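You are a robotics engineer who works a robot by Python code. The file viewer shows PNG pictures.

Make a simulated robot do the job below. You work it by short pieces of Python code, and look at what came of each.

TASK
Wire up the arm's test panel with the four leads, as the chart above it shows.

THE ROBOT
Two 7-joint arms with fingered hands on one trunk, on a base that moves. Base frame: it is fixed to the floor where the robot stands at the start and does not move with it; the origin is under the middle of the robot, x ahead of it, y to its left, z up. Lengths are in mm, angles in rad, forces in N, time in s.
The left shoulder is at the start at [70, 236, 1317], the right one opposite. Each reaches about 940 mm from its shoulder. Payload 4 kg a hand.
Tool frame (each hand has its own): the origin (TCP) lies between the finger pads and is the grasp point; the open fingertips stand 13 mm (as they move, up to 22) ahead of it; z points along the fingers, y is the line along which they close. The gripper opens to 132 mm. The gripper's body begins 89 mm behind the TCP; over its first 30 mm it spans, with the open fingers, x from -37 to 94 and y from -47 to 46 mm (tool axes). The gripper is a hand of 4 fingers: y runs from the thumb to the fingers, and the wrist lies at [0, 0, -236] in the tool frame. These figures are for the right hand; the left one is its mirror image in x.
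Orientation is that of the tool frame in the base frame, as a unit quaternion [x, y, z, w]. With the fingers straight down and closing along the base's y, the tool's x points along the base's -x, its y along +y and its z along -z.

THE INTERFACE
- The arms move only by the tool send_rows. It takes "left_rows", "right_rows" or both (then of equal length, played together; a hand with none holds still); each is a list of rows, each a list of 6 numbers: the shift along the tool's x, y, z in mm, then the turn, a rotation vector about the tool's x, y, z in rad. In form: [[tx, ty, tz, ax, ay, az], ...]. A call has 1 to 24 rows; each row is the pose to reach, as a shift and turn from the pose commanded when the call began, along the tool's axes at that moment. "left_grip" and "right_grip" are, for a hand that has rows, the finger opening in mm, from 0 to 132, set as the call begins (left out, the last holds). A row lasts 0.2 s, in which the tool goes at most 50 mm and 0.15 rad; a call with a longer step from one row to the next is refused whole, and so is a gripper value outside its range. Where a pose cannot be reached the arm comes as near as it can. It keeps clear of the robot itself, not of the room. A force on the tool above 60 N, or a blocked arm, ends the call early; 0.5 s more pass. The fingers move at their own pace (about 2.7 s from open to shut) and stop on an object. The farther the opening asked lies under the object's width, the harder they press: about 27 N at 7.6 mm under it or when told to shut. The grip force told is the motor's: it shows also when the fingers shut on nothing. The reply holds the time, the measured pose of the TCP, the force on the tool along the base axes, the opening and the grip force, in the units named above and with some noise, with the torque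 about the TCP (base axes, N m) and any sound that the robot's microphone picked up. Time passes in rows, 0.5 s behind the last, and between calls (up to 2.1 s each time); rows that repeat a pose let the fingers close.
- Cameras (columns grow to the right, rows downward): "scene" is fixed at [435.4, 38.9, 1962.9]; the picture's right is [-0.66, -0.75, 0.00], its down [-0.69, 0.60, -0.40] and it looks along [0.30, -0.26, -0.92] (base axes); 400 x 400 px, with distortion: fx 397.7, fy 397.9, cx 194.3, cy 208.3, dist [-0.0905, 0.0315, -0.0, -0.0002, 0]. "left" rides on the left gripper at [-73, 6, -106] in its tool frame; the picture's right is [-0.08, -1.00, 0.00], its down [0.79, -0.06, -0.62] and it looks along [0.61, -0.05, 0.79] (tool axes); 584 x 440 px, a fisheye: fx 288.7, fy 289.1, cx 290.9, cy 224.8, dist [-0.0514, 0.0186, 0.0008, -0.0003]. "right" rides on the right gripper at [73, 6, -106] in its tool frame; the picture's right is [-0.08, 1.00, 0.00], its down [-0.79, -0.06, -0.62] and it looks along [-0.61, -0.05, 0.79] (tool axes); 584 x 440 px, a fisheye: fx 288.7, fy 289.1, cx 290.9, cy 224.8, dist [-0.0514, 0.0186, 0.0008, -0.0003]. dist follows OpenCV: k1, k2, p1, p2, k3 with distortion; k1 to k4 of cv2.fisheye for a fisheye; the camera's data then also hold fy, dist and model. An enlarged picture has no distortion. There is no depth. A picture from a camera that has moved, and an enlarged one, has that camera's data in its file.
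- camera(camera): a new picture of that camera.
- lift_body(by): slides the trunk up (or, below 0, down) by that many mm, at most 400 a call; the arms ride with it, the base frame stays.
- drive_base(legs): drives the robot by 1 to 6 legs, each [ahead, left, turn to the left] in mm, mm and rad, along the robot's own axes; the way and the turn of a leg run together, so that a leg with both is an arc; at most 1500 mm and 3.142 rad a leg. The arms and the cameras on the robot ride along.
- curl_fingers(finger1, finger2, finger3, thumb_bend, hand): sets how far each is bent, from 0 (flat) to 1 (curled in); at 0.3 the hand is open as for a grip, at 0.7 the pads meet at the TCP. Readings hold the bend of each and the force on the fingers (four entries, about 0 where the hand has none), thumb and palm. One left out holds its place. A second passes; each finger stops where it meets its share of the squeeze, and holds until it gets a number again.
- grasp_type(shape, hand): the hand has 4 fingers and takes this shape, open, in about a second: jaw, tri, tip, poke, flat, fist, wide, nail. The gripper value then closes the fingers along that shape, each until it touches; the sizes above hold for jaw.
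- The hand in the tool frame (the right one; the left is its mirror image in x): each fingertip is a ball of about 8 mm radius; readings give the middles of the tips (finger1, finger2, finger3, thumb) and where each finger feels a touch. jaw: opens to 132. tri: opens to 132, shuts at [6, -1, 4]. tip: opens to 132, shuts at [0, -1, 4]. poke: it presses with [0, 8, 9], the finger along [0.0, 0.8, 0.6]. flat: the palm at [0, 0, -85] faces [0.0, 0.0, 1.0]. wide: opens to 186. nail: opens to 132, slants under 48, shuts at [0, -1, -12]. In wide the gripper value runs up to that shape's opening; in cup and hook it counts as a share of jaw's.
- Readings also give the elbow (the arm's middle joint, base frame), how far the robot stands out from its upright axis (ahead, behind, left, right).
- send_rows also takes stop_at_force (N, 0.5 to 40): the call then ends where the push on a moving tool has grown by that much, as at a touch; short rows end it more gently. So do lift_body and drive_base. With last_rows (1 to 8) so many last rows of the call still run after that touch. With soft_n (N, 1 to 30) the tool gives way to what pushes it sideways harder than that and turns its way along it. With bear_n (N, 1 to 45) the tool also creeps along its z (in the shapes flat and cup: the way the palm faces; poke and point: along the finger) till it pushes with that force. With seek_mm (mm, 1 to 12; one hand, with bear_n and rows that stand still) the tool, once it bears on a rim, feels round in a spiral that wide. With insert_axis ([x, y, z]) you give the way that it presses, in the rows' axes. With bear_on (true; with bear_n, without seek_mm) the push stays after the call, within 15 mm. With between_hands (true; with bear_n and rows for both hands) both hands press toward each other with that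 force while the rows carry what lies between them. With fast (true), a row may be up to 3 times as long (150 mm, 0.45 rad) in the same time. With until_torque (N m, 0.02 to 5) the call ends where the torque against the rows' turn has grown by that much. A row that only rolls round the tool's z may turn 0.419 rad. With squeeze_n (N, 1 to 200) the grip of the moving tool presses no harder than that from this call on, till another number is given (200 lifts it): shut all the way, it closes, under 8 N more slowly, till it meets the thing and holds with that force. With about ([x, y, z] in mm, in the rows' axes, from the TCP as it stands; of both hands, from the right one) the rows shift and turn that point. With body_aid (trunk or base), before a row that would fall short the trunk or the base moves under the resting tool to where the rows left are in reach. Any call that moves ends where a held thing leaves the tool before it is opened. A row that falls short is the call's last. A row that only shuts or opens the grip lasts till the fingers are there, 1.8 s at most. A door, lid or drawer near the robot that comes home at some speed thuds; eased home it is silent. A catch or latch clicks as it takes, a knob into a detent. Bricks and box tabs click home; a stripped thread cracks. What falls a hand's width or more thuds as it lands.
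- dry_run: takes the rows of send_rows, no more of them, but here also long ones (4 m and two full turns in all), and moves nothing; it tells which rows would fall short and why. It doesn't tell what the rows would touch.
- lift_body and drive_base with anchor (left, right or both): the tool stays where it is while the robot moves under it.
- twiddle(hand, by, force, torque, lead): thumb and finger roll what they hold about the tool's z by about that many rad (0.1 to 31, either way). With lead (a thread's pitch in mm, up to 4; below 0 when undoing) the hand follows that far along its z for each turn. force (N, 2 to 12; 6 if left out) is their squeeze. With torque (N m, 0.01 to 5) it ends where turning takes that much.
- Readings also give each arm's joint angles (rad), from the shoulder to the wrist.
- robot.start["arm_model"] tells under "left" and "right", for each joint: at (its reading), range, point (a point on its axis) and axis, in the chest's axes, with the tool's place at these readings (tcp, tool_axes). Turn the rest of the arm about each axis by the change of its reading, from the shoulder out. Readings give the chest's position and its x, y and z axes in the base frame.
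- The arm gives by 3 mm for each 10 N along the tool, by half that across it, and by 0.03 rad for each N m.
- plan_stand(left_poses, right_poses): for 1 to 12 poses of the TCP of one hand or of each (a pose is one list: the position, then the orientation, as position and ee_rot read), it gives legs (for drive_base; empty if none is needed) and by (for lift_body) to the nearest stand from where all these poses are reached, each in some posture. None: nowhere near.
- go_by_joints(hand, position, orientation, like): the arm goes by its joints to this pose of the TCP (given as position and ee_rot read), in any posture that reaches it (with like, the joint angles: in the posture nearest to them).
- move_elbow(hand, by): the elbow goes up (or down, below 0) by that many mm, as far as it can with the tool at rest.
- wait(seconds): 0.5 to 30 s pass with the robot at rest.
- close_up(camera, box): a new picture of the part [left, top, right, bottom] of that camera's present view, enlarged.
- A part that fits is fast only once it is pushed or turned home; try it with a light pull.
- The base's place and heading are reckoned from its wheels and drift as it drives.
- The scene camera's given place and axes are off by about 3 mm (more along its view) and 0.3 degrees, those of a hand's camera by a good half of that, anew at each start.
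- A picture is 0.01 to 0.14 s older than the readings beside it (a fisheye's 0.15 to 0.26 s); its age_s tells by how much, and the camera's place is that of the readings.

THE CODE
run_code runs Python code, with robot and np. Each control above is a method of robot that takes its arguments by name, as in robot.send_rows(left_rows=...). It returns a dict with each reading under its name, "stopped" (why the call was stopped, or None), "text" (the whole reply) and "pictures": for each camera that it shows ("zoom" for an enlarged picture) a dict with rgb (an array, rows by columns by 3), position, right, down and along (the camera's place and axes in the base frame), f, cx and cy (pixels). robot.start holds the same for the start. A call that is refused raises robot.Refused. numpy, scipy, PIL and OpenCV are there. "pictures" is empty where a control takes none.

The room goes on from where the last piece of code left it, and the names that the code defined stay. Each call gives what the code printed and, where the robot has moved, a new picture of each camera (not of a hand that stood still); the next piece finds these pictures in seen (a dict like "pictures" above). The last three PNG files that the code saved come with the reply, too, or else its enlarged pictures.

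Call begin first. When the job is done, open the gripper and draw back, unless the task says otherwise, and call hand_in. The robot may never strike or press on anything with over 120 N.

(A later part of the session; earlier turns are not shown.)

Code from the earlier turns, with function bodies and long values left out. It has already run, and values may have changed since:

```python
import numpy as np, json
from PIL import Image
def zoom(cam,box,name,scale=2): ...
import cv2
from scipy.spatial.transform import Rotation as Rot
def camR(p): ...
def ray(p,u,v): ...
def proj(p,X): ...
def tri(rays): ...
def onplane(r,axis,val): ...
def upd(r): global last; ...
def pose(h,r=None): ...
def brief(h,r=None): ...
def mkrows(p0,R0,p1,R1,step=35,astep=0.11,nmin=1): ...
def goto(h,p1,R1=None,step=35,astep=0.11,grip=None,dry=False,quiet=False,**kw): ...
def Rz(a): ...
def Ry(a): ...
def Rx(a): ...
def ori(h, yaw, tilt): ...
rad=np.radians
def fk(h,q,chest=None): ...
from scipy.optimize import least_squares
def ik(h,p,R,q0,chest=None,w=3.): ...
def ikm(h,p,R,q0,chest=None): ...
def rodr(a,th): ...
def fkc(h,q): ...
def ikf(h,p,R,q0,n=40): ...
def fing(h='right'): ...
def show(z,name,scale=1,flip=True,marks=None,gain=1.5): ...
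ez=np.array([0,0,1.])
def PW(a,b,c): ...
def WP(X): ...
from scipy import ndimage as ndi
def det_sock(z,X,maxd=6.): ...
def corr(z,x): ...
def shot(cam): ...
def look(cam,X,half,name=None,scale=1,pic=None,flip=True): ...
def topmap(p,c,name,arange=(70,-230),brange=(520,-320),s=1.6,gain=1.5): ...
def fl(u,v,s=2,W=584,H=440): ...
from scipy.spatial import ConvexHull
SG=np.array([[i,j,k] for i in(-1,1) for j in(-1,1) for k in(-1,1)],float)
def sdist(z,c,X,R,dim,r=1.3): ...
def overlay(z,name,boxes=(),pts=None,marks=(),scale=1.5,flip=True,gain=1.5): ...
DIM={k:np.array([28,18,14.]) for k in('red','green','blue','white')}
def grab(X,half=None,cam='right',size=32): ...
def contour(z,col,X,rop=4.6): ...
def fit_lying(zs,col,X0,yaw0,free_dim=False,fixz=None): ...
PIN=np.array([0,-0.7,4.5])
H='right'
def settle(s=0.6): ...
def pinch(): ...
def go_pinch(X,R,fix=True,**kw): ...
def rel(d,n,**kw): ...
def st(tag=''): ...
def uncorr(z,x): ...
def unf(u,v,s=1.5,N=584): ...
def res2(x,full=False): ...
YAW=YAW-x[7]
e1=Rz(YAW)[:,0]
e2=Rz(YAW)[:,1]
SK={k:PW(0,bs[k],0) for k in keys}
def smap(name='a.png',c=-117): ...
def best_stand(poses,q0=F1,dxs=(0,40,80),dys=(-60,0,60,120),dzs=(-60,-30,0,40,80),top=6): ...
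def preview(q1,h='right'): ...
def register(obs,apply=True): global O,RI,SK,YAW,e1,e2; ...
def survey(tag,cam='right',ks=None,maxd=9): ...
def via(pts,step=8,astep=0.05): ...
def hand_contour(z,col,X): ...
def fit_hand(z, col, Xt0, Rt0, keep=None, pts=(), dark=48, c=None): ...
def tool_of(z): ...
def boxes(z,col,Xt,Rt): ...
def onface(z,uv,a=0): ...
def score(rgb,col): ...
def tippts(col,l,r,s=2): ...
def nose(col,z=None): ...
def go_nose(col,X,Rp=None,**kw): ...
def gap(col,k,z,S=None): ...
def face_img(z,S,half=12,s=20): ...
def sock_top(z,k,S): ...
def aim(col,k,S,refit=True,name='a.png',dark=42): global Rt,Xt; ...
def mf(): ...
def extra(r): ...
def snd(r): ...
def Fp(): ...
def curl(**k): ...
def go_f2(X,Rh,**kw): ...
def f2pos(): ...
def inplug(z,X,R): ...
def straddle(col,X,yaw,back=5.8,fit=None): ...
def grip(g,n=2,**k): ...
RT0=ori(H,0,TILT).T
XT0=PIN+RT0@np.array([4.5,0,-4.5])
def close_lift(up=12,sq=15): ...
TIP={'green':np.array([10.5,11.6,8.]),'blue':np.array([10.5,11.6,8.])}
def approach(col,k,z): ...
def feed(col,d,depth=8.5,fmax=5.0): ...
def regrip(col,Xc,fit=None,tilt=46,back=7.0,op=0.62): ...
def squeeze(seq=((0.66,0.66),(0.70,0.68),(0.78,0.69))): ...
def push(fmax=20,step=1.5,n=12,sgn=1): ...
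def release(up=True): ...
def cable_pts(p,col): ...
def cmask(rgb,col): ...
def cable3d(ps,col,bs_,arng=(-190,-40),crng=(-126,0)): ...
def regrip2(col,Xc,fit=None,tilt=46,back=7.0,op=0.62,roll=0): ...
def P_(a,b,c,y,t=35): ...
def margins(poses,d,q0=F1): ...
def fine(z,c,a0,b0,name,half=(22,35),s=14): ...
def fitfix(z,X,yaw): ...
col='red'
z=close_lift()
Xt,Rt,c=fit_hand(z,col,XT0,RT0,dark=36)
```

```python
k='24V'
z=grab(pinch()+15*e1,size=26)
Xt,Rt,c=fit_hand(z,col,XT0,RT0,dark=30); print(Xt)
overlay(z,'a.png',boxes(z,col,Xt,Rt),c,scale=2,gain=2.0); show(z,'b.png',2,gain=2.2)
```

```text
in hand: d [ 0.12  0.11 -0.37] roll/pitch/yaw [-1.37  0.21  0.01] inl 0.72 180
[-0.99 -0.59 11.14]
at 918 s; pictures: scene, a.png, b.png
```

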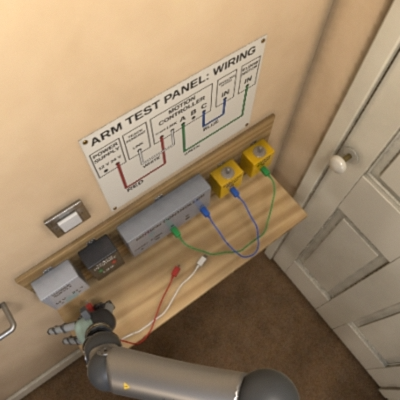

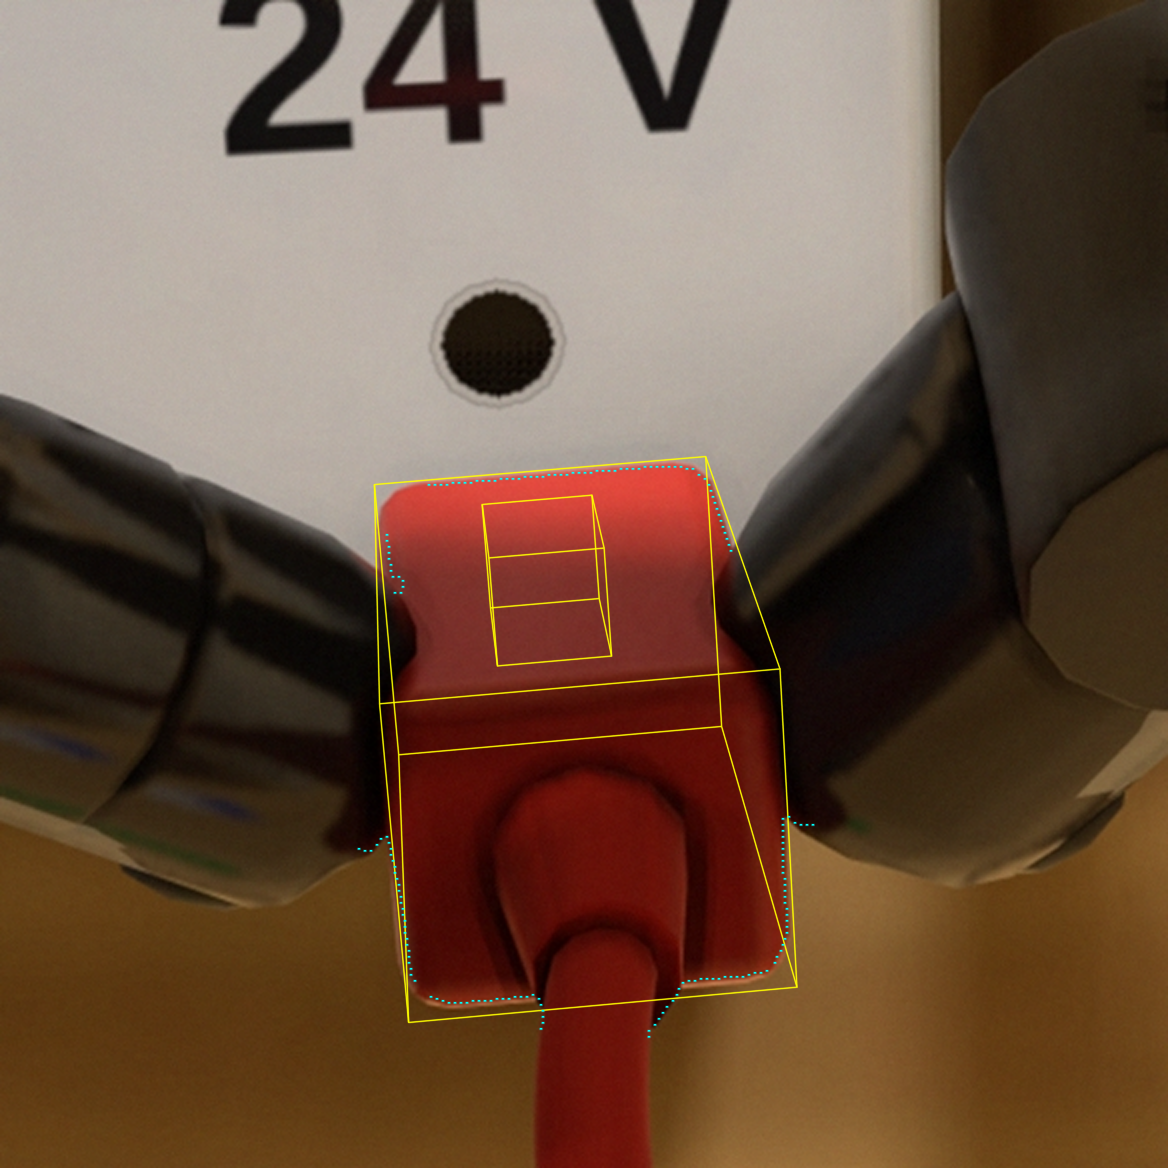

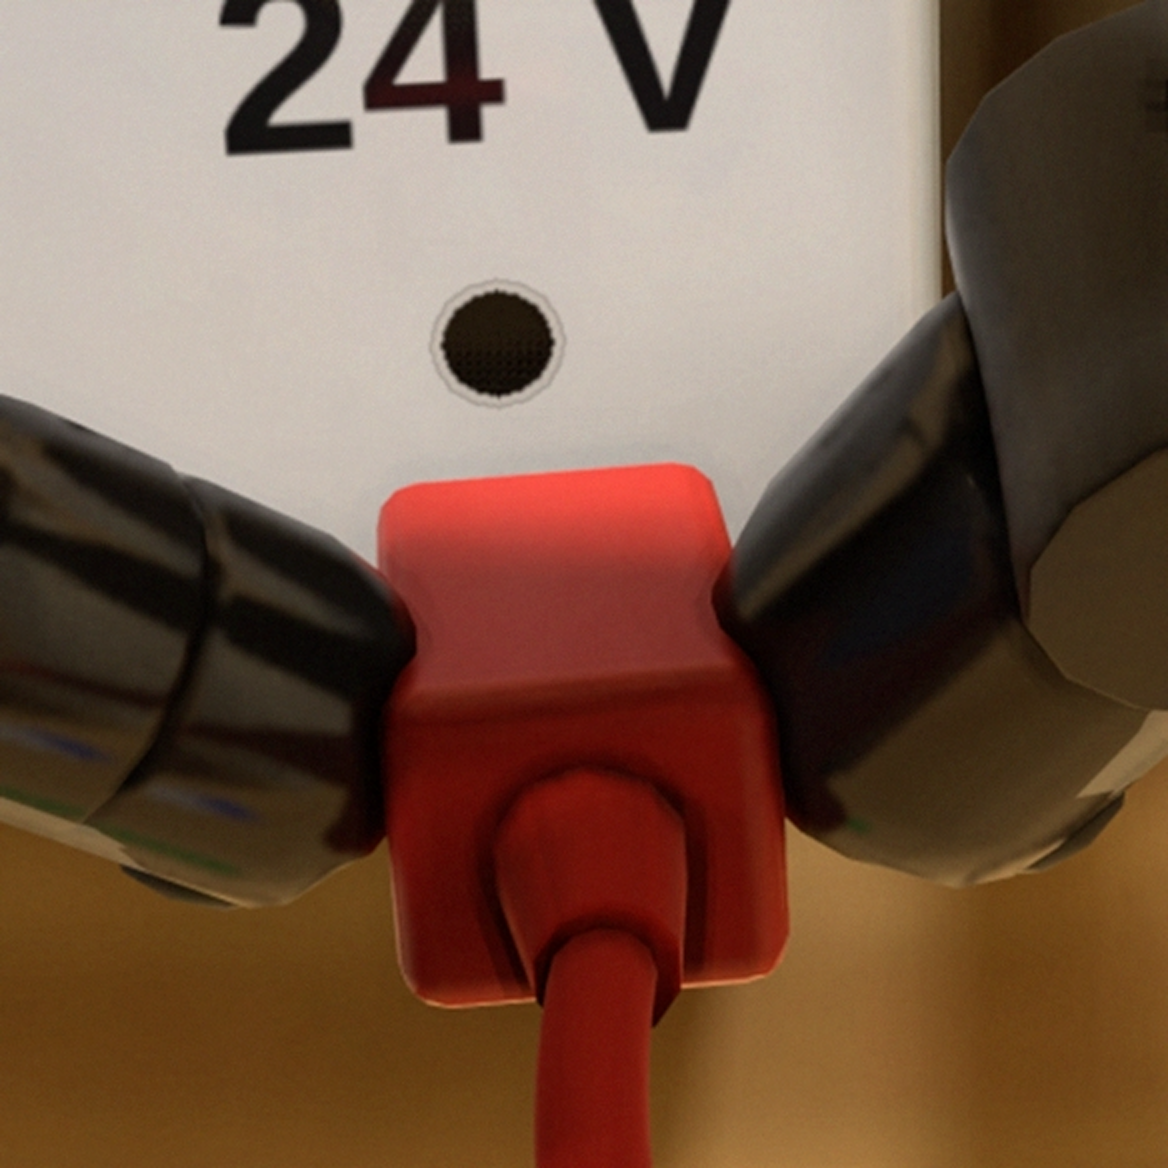

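```python
TRUE=np.array([28.,16.,14.])
def sil(z,X,R,dim=TRUE,r=2.0,step=4):
    V=X+(SG*(np.array(dim)/2-r))@R.T; uv=proj(z,V); h=uv[ConvexHull(uv).vertices]
    ppm=z['f']/((X-z['position'])@z['along']); P=[];N=[]
    for A,B in zip(h,np.roll(h,-1,0)):
        d=B-A; L=np.linalg.norm(d); n=np.array([d[1],-d[0]])/L
        for t in np.arange(0,L,step): P.append(A+d*t/L+n*r*ppm); N.append(n)
    return np.array(P),np.array(N),ppm
def snap_pts(z,pts,X,R,win=3.0):
    P,N,ppm=sil(z,X,R,step=2); im=cv2.GaussianBlur(np.sqrt(z['rgb'].astype(np.float32)),(0,0),0.8); out=[]
    for q in pts:
        n=N[np.argmin(np.linalg.norm(P-q,axis=1))]; t=np.array([-n[1],n[0]]); s=np.arange(-win-1,win+1.01,0.25)
        S=q+s[:,None,None]*n+np.arange(-3,3.1,1)[None,:,None]*t
        v=cv2.remap(im,S[...,0].astype(np.float32),S[...,1].astype(np.float32),cv2.INTER_LINEAR).mean(1)
        g=np.linalg.norm(np.gradient(v,axis=0),axis=1); g[abs(s)>win]=0
        out.append(q+n*s[np.argmax(g)])
    return np.array(out)
def fit_pts(z,px,Xt0,Rt0,s=2,snap=True,r=2.0,dim=TRUE,wz=0.05):
    p,R=tool_of(z); c=np.array([unf(u,v,s) for u,v in px])
    def unp(x): return Xt0+Rt0@x[:3],Rt0@Rot.from_rotvec(x[3:6]/15).as_matrix()
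    def f(x):
        Xt,Rt=unp(x); X=p+R@Xt; ppm=z['f']/((X-z['position'])@z['along'])
        return np.r_[sdist(z,c,X,R@Rt,dim,r)-0.5/ppm,x[:3]*wz*0.4,x[3:]*0.03]
    x=least_squares(f,np.zeros(6),loss='soft_l1',f_scale=0.2).x
    if snap:
        Xt,Rt=unp(x); c=snap_pts(z,c,p+R@Xt,R@Rt); x=least_squares(f,x,loss='soft_l1',f_scale=0.1).x
    Xt,Rt=unp(x); print('pinch in plug',Rt.T@(PIN-Xt),'rpy vs nominal',np.degrees(Rot.from_matrix(RT0.T@Rt).as_rotvec()),'res',np.round(f(x)[:len(c)],2))
    return Xt,Rt,c
def tboxes(z,col,Xt,Rt):
    p,R=tool_of(z); X=p+R@Xt; RR=R@Rt
    return [(X,RR,TRUE),(X+RR[:,0]*(TRUE[0]+TIP[col][0])/2,RR,TIP[col])]
px=[(430,484),(540,474),(660,464),(379,525),(378,555),(716,500),(728,545),(390,880),(397,950),(450,1008),(520,1004),(700,989),(750,982),(788,850),(790,920)]
for r_ in (1.3,2.0):
    Xt2,Rt2,c=fit_pts(z,px,XT0,RT0,r=r_)
    print('nose diff',Rt.T@((Xt2+Rt2[:,0]*23.2)-(Xt+Rt[:,0]*23.2)))
print('old pinch in plug',Rt.T@(PIN-Xt))
overlay(z,'a.png',tboxes(z,col,Xt2,Rt2),c,scale=2,gain=2.0);
```

```text
pinch in plug [-8.04 -0.17  6.4 ] rpy vs nominal [-1.42 -0.31 -0.49] res [ 0.03  0.    0.   -0.12 -0.09 -0.12 -0.12  0.01  0.2  -0.02  0.07  0.06 -0.23  0.12  0.03]
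nose diff [ 3.46 -0.33 -1.27]
pinch in plug [-6.81 -0.18  6.1 ] rpy vs nominal [-1.48 -1.08 -0.54] res [ 0.04  0.01  0.01 -0.14 -0.11 -0.17 -0.12  0.01  0.22 -0.02  0.07  0.06 -0.22  0.13  0.04]
nose diff [ 2.3  -0.35 -0.58]
old pinch in plug [-4.64 -0.22  4.85]
at 918 s; pictures: a.png
```

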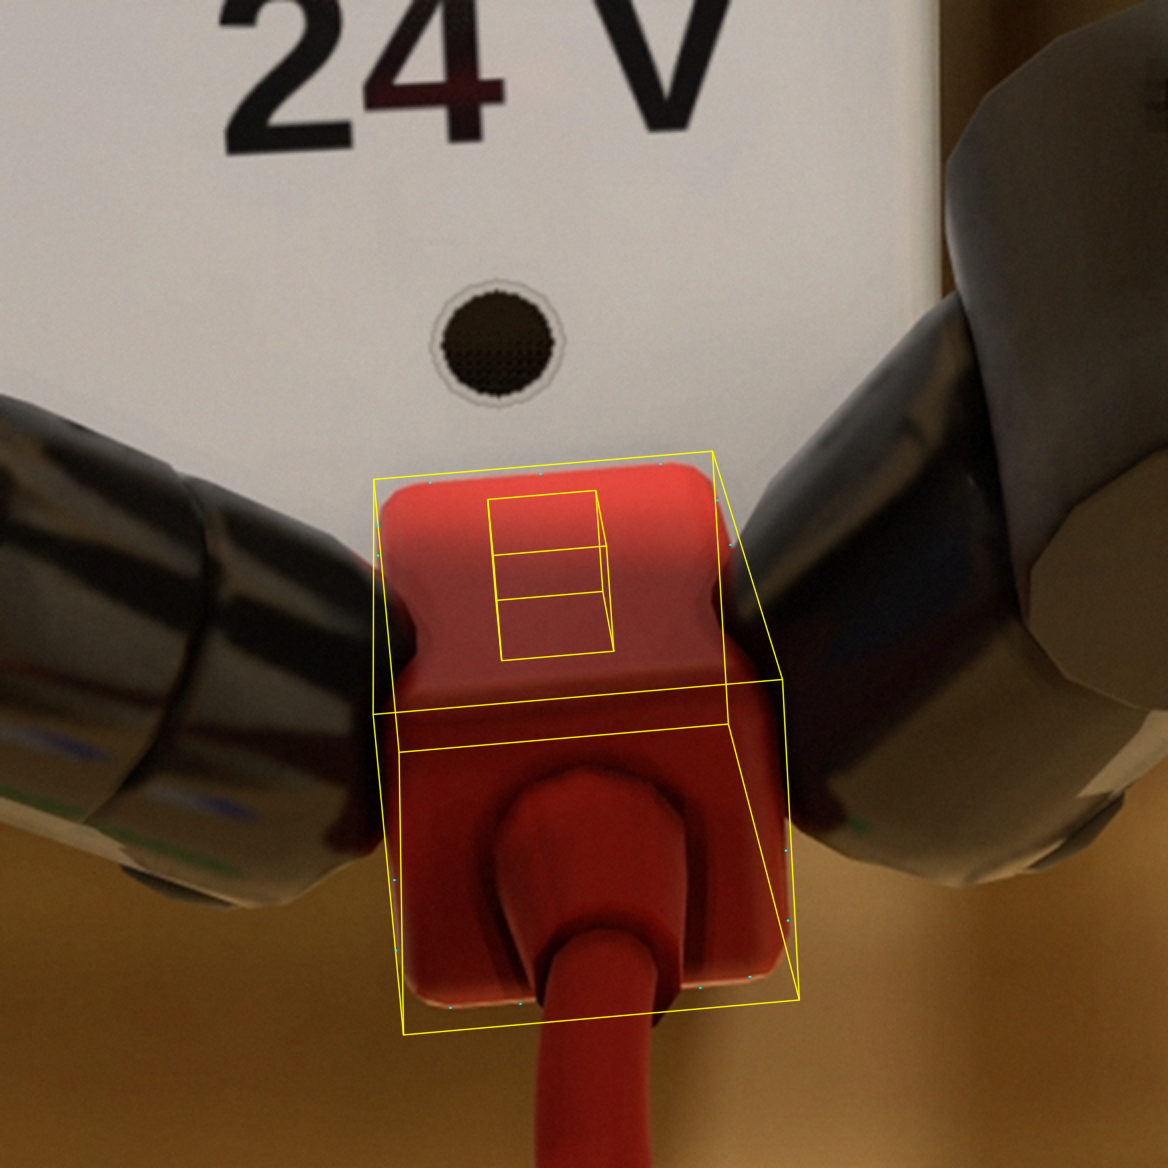

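```python
MID=np.array([27.7,15.7,13.7])
Xt,Rt,c=fit_pts(z,px,XT0,RT0,r=1.7,dim=MID)
DIM['red']=MID.copy(); DIM['white']=MID.copy()
def face2(z,S,brng=(-14,14),crng=(-8,24),s=16):
    B=np.arange(brng[1],brng[0],-1/s);C=np.arange(crng[1],crng[0],-1/s)
    X=S+B[None,:,None]*e2+C[:,None,None]*ez
    uv=proj(z,X.reshape(-1,3)).reshape(len(C),len(B),2).astype(np.float32)
    return cv2.remap(z['rgb'],uv[...,0],uv[...,1],cv2.INTER_CUBIC),B,C
def sock_blob(z,S):
    for it in range(2):
        im,B,C=face2(z,S,(-11,11),(-6.5,6.5)); g=cv2.GaussianBlur(im.astype(np.float32).max(2),(0,0),1.5)
        lo=np.percentile(g,3); hi=np.percentile(g,90); lab,n=ndi.label(g<lo+0.5*(hi-lo))
        i=lab[len(C)//2,len(B)//2]; m=ndi.binary_fill_holes(lab==i); v,u=ndi.center_of_mass(m)
        S=S+np.interp(u,range(len(B)),B)*e2+np.interp(v,range(len(C)),C)*ez
    print('blob',WP(S),'size',m.any(0).sum()/16,m.any(1).sum()/16,'area',m.sum()/256)
    return S
def gr(im):
    g=cv2.GaussianBlur(im.astype(np.float32).max(2),(0,0),1.5); return g-cv2.GaussianBlur(g,(0,0),12)
def mk_tmpl(z,S,crng=(9,17),brng=(-11,11)):
    global TM
    TM=(gr(face2(z,S,brng,crng)[0]),brng,crng)
def track(z,S,w=4):
    T,br,cr=TM; im,B,C=face2(z,S,(br[0]-w,br[1]+w),(cr[0]-w,cr[1]+w))
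    r=cv2.matchTemplate(gr(im),T,cv2.TM_CCOEFF_NORMED); _,mx,_,(u,v)=cv2.minMaxLoc(r)
    return S+(w-u/16)*e2+(w-v/16)*ez,mx
def aim2(col,S,name='a.png',marks=()):
    z=grab(pinch()+22*e1+3*ez,size=27); S,mx=track(z,S)
    N,Rp=nose(col,z); d=WP(N)-WP(S)
    print('socket',WP(S),'ncc',round(mx,2),'nose-socket',d,'rpy',np.degrees(Rot.from_matrix(Rz(YAW).T@Rp).as_rotvec()))
    if name: overlay(z,name,boxes(z,col,Xt,Rt),marks=[S+b*e2+c*ez for b,c in marks],scale=2,gain=1.9)
    return z,S,d
z=grab(pinch()+22*e1+6*ez,size=27); S_=sock_blob(z,SK[k]); mk_tmpl(z,S_)
Image.fromarray(np.clip(face2(z,S_)[0]*1.8,0,255).astype(np.uint8)).save('c.png')
MK=[(0,3.15),(3.15,0),(-3.15,0)]
go_nose(col,S_-18*e1,step=6); z,S_,d=aim2(col,S_,marks=MK)
rel((-9-d[0])*e1-d[1]*e2-d[2]*ez,6); z,S_,d=aim2(col,S_,marks=MK)
z2=look('left',SK[k]-12*e1,14,'b.png',1.5)
```

```text
pinch in plug [-4.95 -0.24  5.2 ] rpy vs nominal [-1.47 -0.69 -0.54] res [ 0.03  0.    0.   -0.13 -0.09 -0.14 -0.1   0.01  0.22 -0.02  0.07  0.06 -0.22  0.12  0.03]
blob [ -0.   392.66  -0.01] size 6.8125 6.5625 area 33.14453125
socket [ -0.   392.79  -2.19] ncc 0.98 nose-socket [-18.98   0.52   0.52] rpy [0.06 0.42 0.07]
socket [  0.   393.29  -0.63] ncc 0.98 nose-socket [-8.94  0.16  0.22] rpy [0.04 0.39 0.09]
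at 923 s; pictures: scene, right, c.png, a.png, b.png
```

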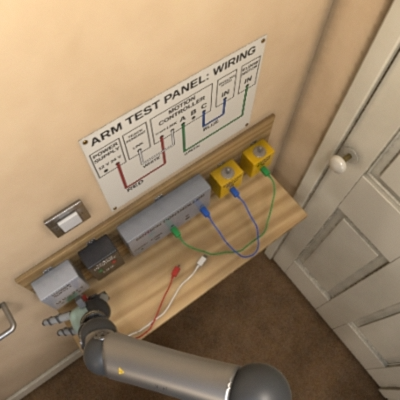

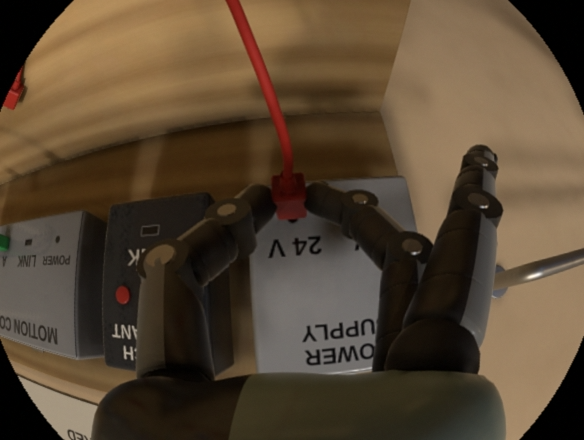

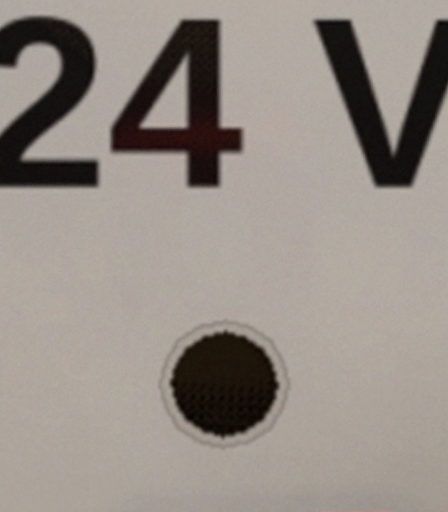

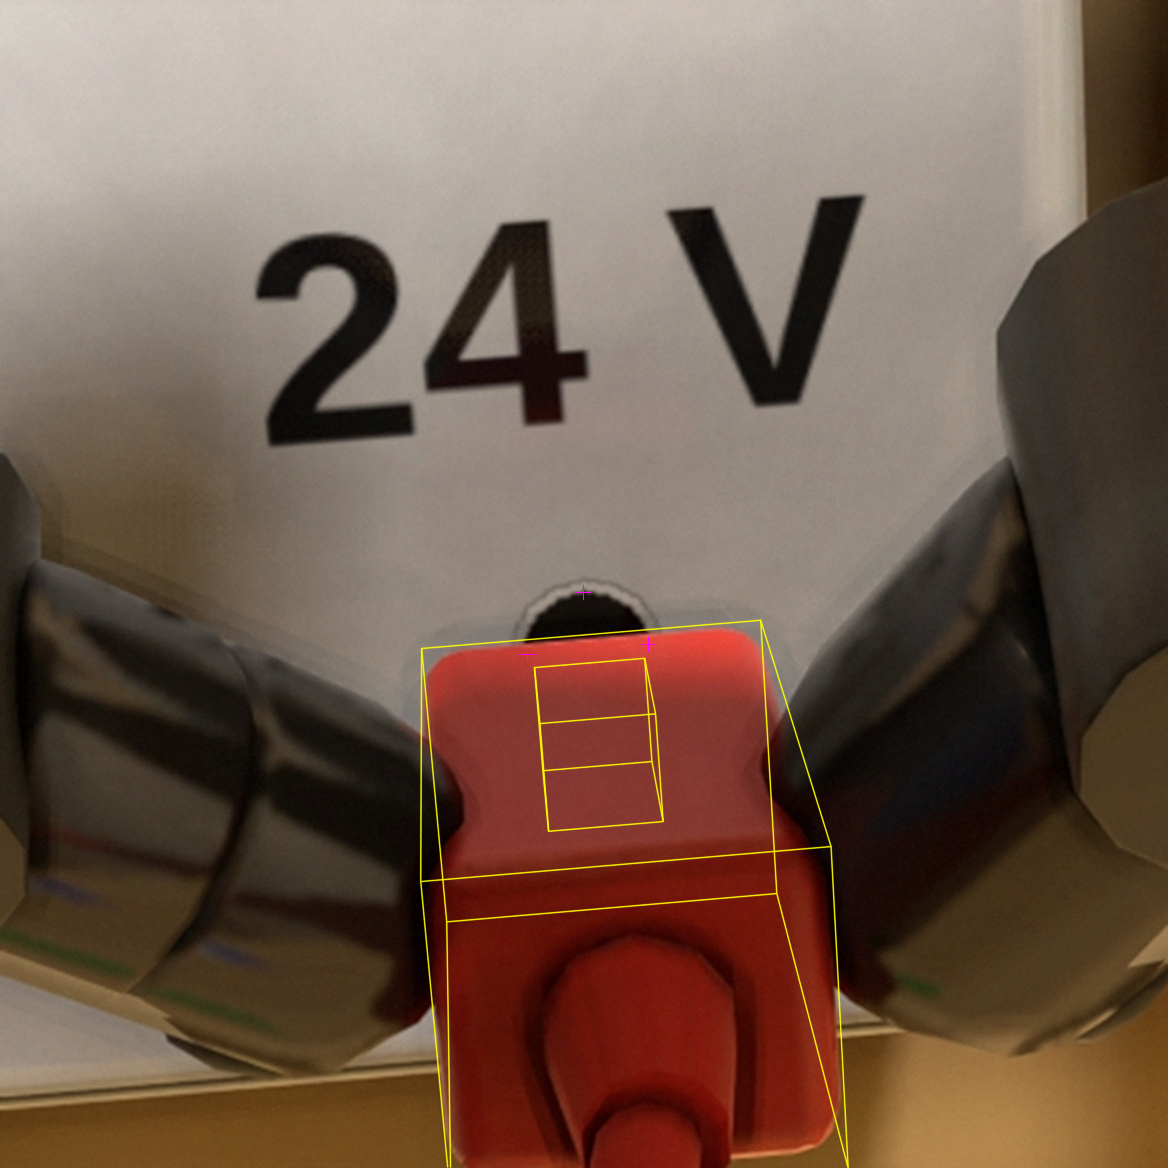

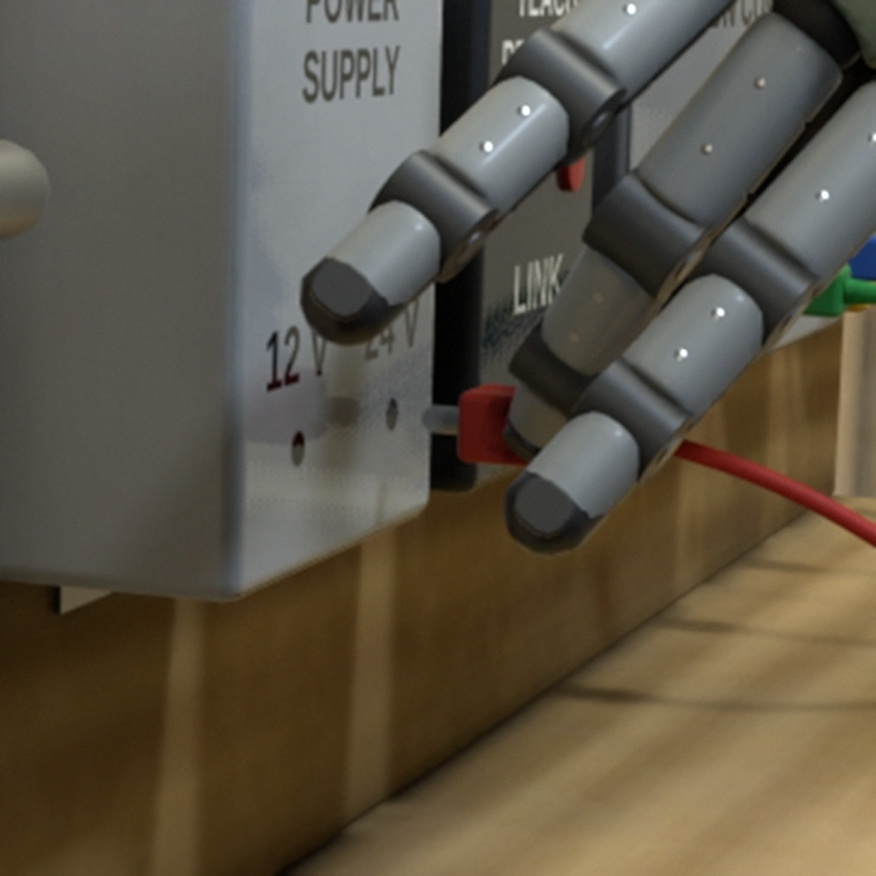

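```python
rel(5*e1-d[1]*e2+0.4*ez,6); z,S_,d=aim2(col,S_,marks=MK)
def side(X,name='b.png',half=14,crop=70,sc=6):
    p=shot('left'); z2=look('left',X,half,pic=p); u,v=proj(z2,X); u=int(u); v=int(v)
    a=np.clip(z2['rgb'][max(v-crop,0):v+crop,max(u-crop,0):u+crop].astype(float)*1.7,0,255).astype(np.uint8)
    Image.fromarray(cv2.resize(a,None,fx=sc,fy=sc,interpolation=cv2.INTER_CUBIC)[::-1,::-1]).save(name)
    print('px per mm along -a, b, c',[np.round(-(proj(z2,X+e)-proj(z2,X))*sc,1) for e in (-e1,e2,ez)])
    return z2
z2=side(SK[k]-10*e1)
```

```text
socket [ -0.   392.66   0.93] ncc 0.98 nose-socket [-3.78  0.54  0.53] rpy [0.03 0.36 0.08]
px per mm along -a, b, c [array([19.1,  1.7]), array([-6.7,  2.7]), array([  0.5, -19.8])]
at 925 s; pictures: scene, right, a.png, b.png
```

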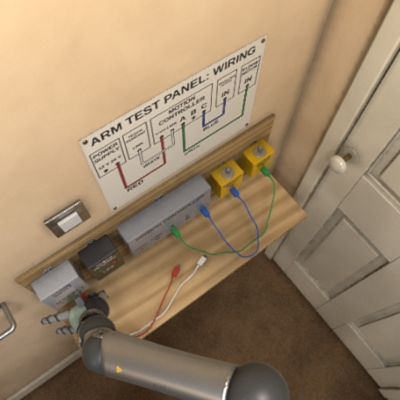

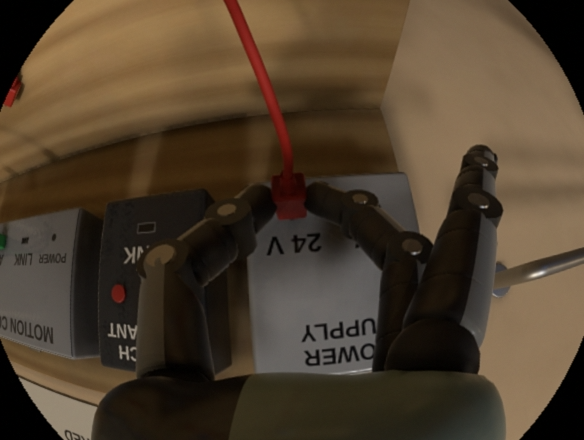

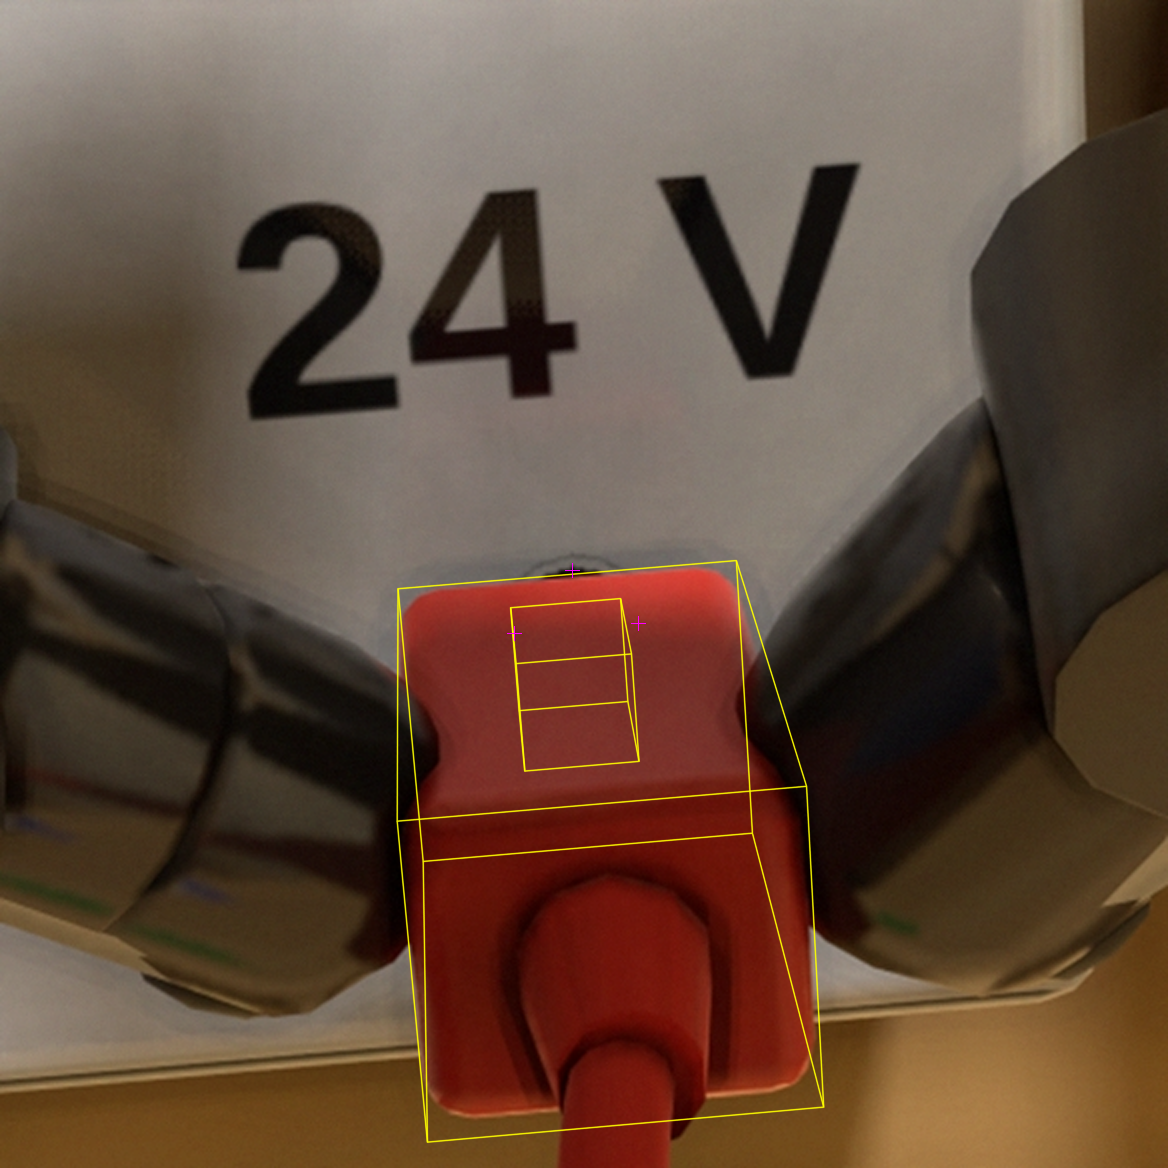

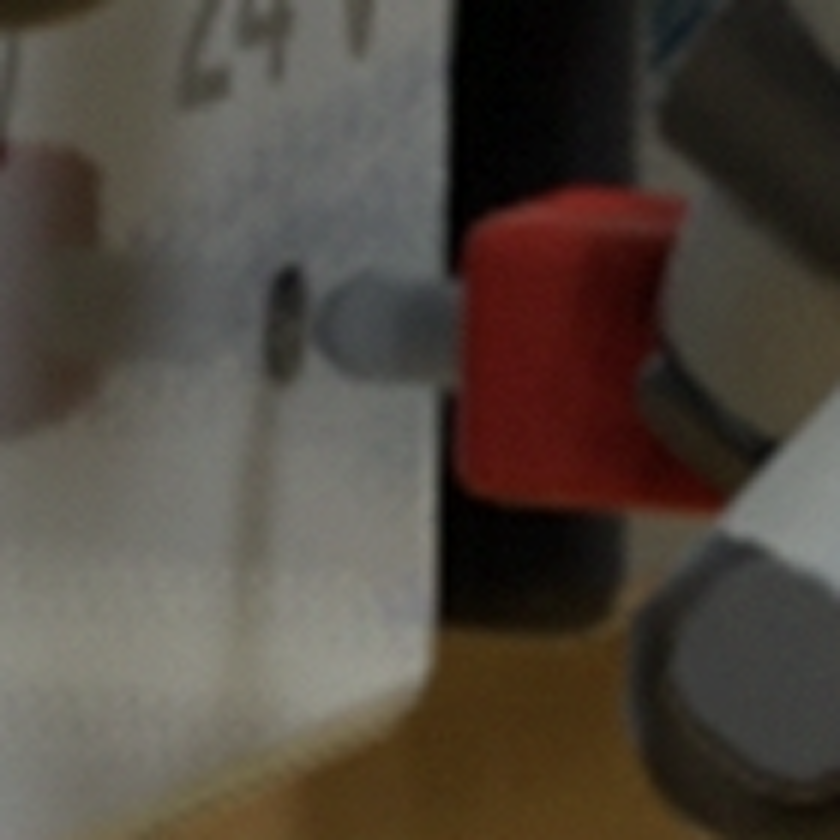

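```python
z=feed(col,np.array([-1.5,d[1],0.2]),depth=6.5)
z2=side(SK[k]-10*e1); fing()
```

```text
[  0.83 392.21   0.05] [-2.77  0.17  0.16] []
    [-27.29 389.9    4.28] [-3.54  0.47  0.11] [0.0, 7.2, 0.0, 0.0, 6.9, 0.1] []
      nose [  0.99 390.25  -1.05]
    [-24.55 390.72   3.78] [-4.37  0.    0.42] [0.0, 7.3, 0.0, 0.1, 6.9, 0.0] []
      nose [  3.71 391.12  -1.62]
    [-24.98 392.39   4.18] [-5.58  0.26  0.69] [0.1, 7.3, 0.0, 0.0, 7.3, 0.0] []
      nose [  3.28 392.79  -1.22]
px per mm along -a, b, c [array([19.1,  1.6]), array([-6.7,  2.7]), array([  0.5, -19.8])]
fingers bend [0.11, 0.66, 0.0, 0.67] tips [[23.1, 91.9, -3.3], [-0.2, 14.3, 5.3], [-23.3, 103.6, -13.3], [0.4, -15.0, 4.6]] ff [0.0, 7.2, 0.0, 0.1, 7.2, 0.0] w 94.1 7.0
at 932 s; pictures: scene, right, a.png, b.png
```

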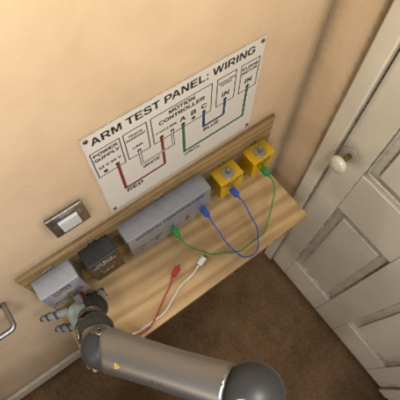

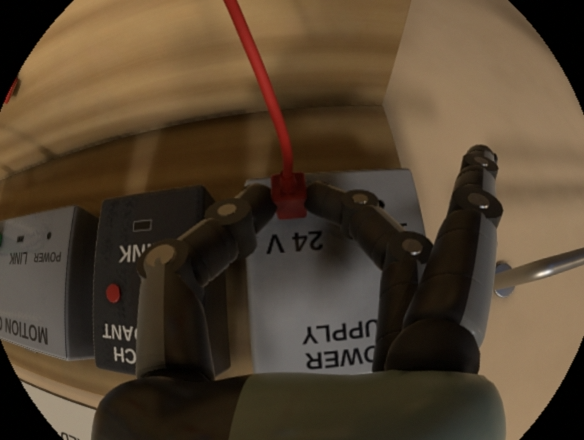

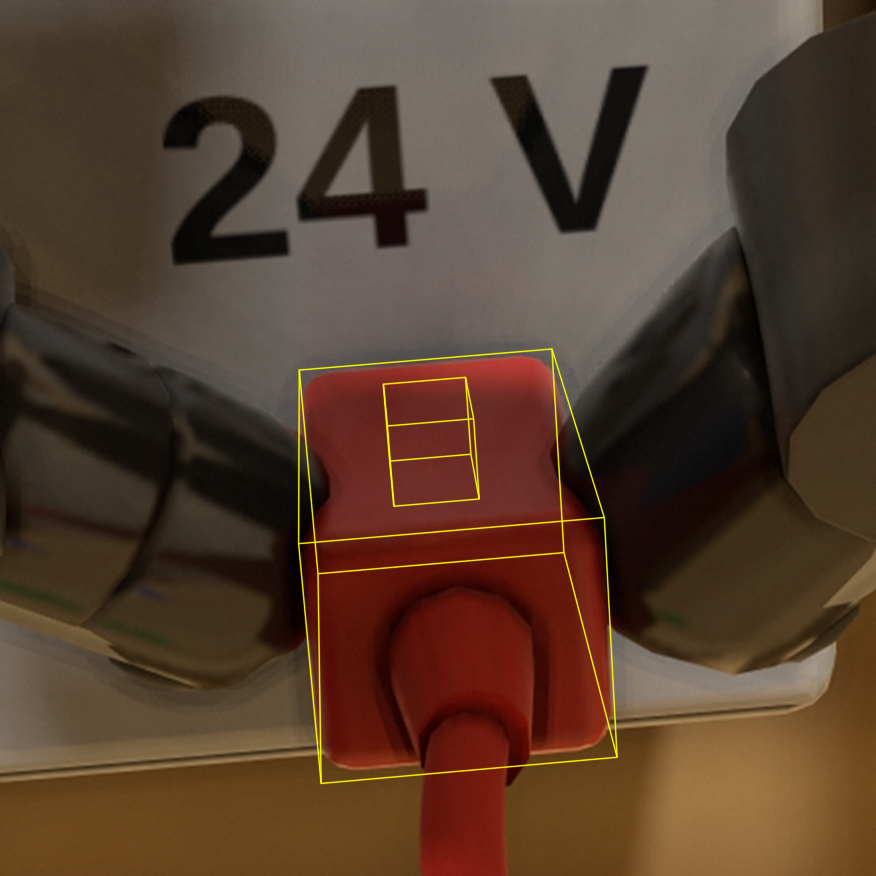

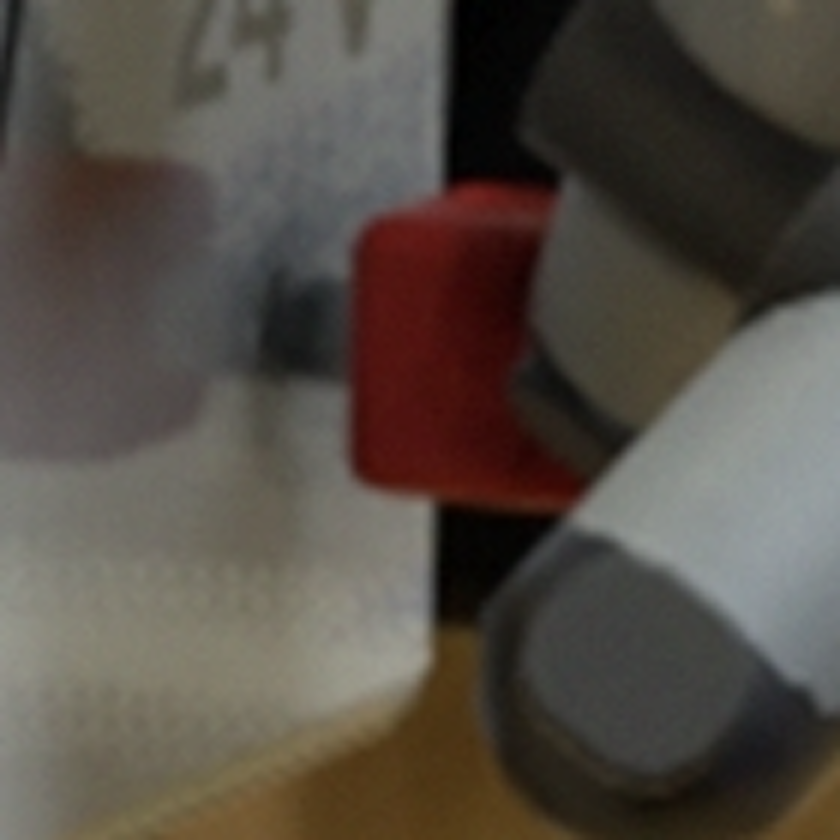

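```python
res=push(8.0,1.3,5); print(res)
z=grab(pinch()+14*e1,size=26); overlay(z,'a.png',boxes(z,col,Xt,Rt),scale=1.5)
z2=side(SK[k]-10*e1); fing()
```

```text
[-23.87 392.18   3.97] [-7.27  0.63  0.82] [0.0, 7.5, 0.0, 0.1, 7.2, 0.0] []
    [-23.44 391.81   4.67] [-7.25 -0.3   1.12] [0.1, 7.5, 0.0, 0.0, 7.3, 0.1] []
    [-20.   391.58   5.08] [-3.82  0.13  0.51] [0.0, 6.6, 0.0, 0.0, 6.8, 0.0] []
    [-19.61 391.72   4.88] [-5.93 -0.59  0.27] [0.0, 6.6, 0.1, 0.0, 7.1, 0.0] []
    [-18.32 393.23   6.48] [-6.98 -0.53  0.88] [0.1, 6.9, 0.1, 0.0, 7.1, 0.0] []
None
px per mm along -a, b, c [array([19.1,  1.6]), array([-6.7,  2.7]), array([  0.5, -19.8])]
fingers bend [0.11, 0.67, 0.0, 0.67] tips [[23.1, 91.9, -3.3], [-0.2, 14.3, 5.3], [-23.3, 103.6, -13.3], [0.4, -15.0, 4.6]] ff [0.1, 6.8, 0.0, 0.0, 7.1, 0.0] w 94.0 6.9
at 937 s; pictures: scene, right, a.png, b.png
```

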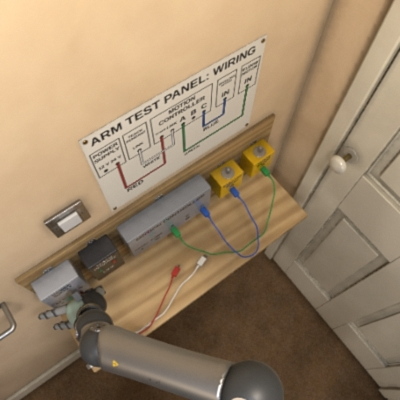

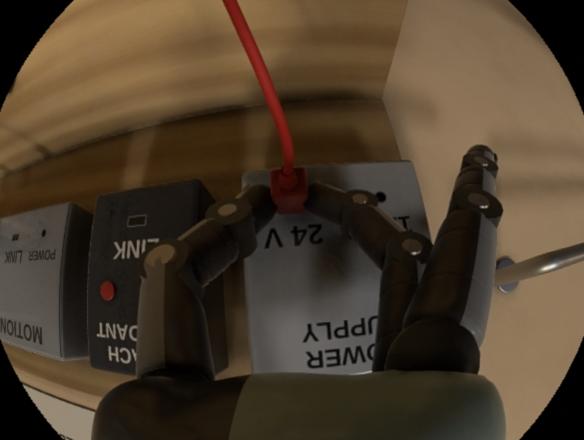

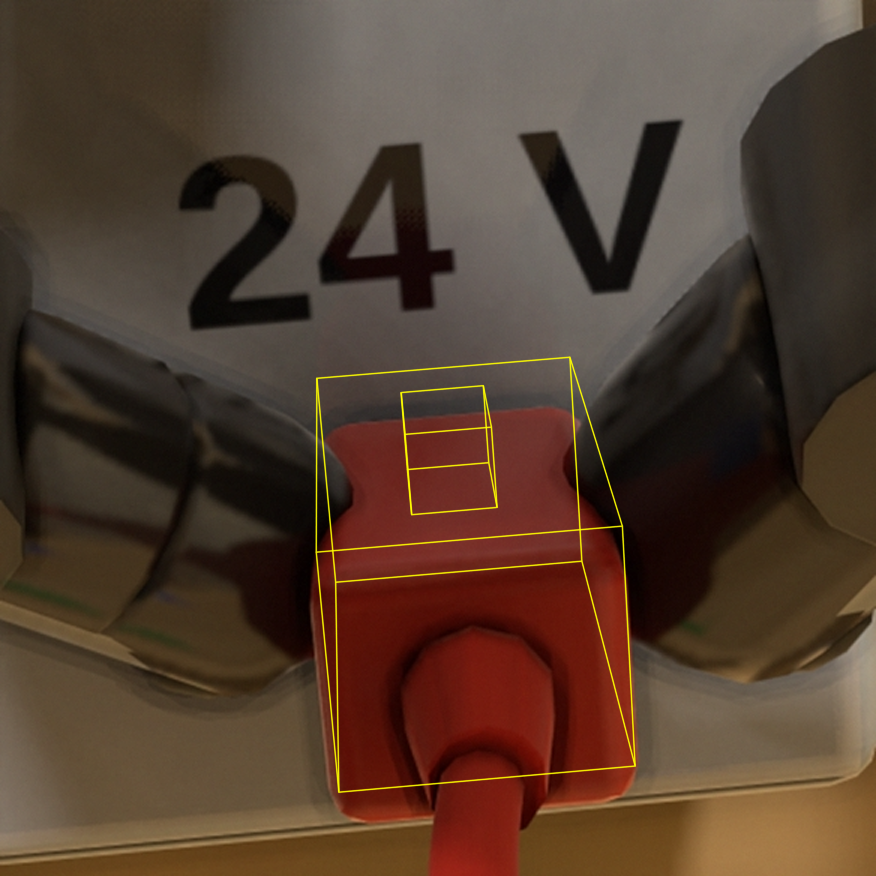

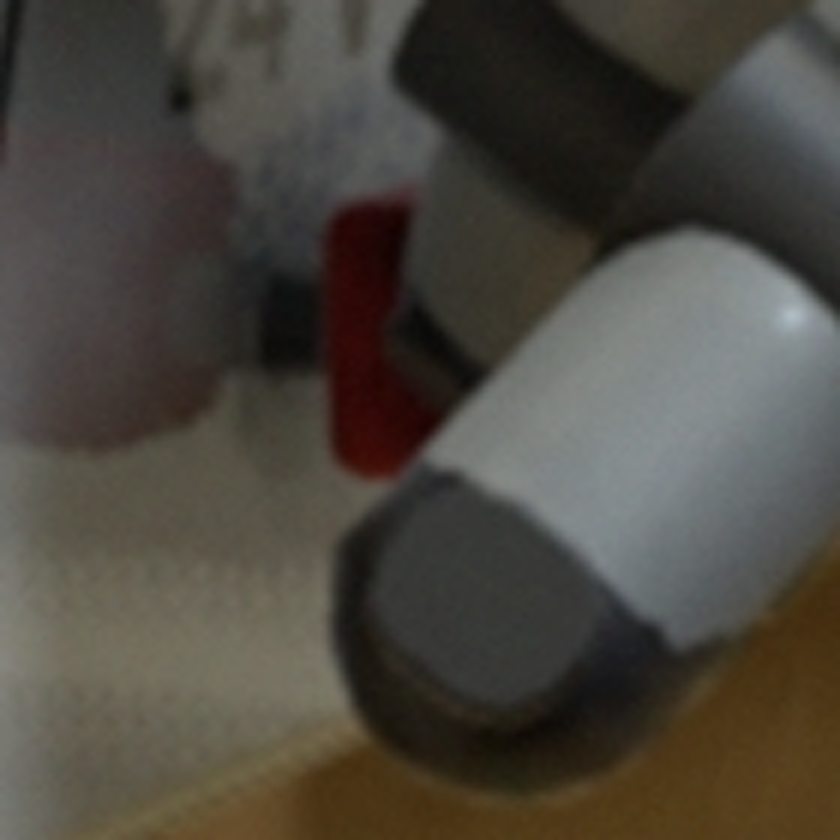

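```python
def regrip3(col,Xc,tilt=46,back=7.0,op=0.62,roll=0,fit=None):
    for i in range(3):
        F=Fp()
        if abs(F[0])<1.5: break
        push(99,min(2.5,abs(F[0])/2.6),1,sgn=np.sign(F[0]))
    curl(finger2=op,thumb_bend=op); fing()
    side(Xc+8*e1,'c.png')
    db=(Xc-pinch())@e2; rel(db*e2,4)
    Rr=Rot.from_rotvec(e1*rad(roll)).as_matrix()@ori(H,YAW,rad(tilt))
    go_pinch(Xc-back*e1+[0,0,0.3],Rr,step=3,astep=0.04); st()
    z=grab(Xc,size=26)
    Xq,Rq=(fit(z,Xc,YAW) if fit else fit_lying([z],col,Xc,YAW)[:2]); q=inplug(z,Xq,Rz(YAW)); print('pinch in plug',q)
    overlay(z,'a.png',[(Xq,Rq,DIM[col])],marks=[pinch()],gain=1.9)
    return Xq,q
Xq,q=regrip3(col,PW(-18.5,392.5,0))
z2=side(SK[k]-10*e1); fing()
```

```text
[-18.8  393.     6.08] [-3.39  0.73  0.83] [0.0, 7.1, 0.0, 0.1, 6.6, 0.0] []
    [-20.05 391.09   5.58] [-0.68  0.45  0.26] [0.0, 6.9, 0.0, 0.0, 6.4, 0.0] []
fingers bend [0.12, 0.62, 0.0, 0.62] tips [[22.8, 90.8, -2.7], [-0.3, 20.9, 5.4], [-23.3, 103.6, -13.3], [-0.2, -23.3, 3.1]] ff [0.0, 0.0, 0.1, 0.0, 0.0, 0.0] w 102.1 0.0
px per mm along -a, b, c [array([19.1,  1.6]), array([-6.6,  2.7]), array([  0.5, -19.8])]
 pinch [-24.82 390.3   -0.3 ] F [ 0.3   0.02 -0.8 ] w 101.8 0.1 stop None []
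red abc [-21.19 391.55   0.07] yaw -4.5 dim [27.7 15.7 13.7] inl 0.49 off [-0. -0.]
pinch in plug [-4.39 -0.23  1.25]
px per mm along -a, b, c [array([19.1,  1.7]), array([-6.7,  2.7]), array([  0.5, -19.9])]
fingers bend [0.12, 0.62, 0.0, 0.62] tips [[22.8, 90.8, -2.7], [-0.3, 20.9, 5.4], [-23.3, 103.6, -13.3], [-0.2, -23.8, 3.9]] ff [0.0, 0.0, 0.0, 0.0, 0.0, 0.1] w 101.8 0.1
at 944 s; pictures: scene, right, c.png, a.png, b.png
```

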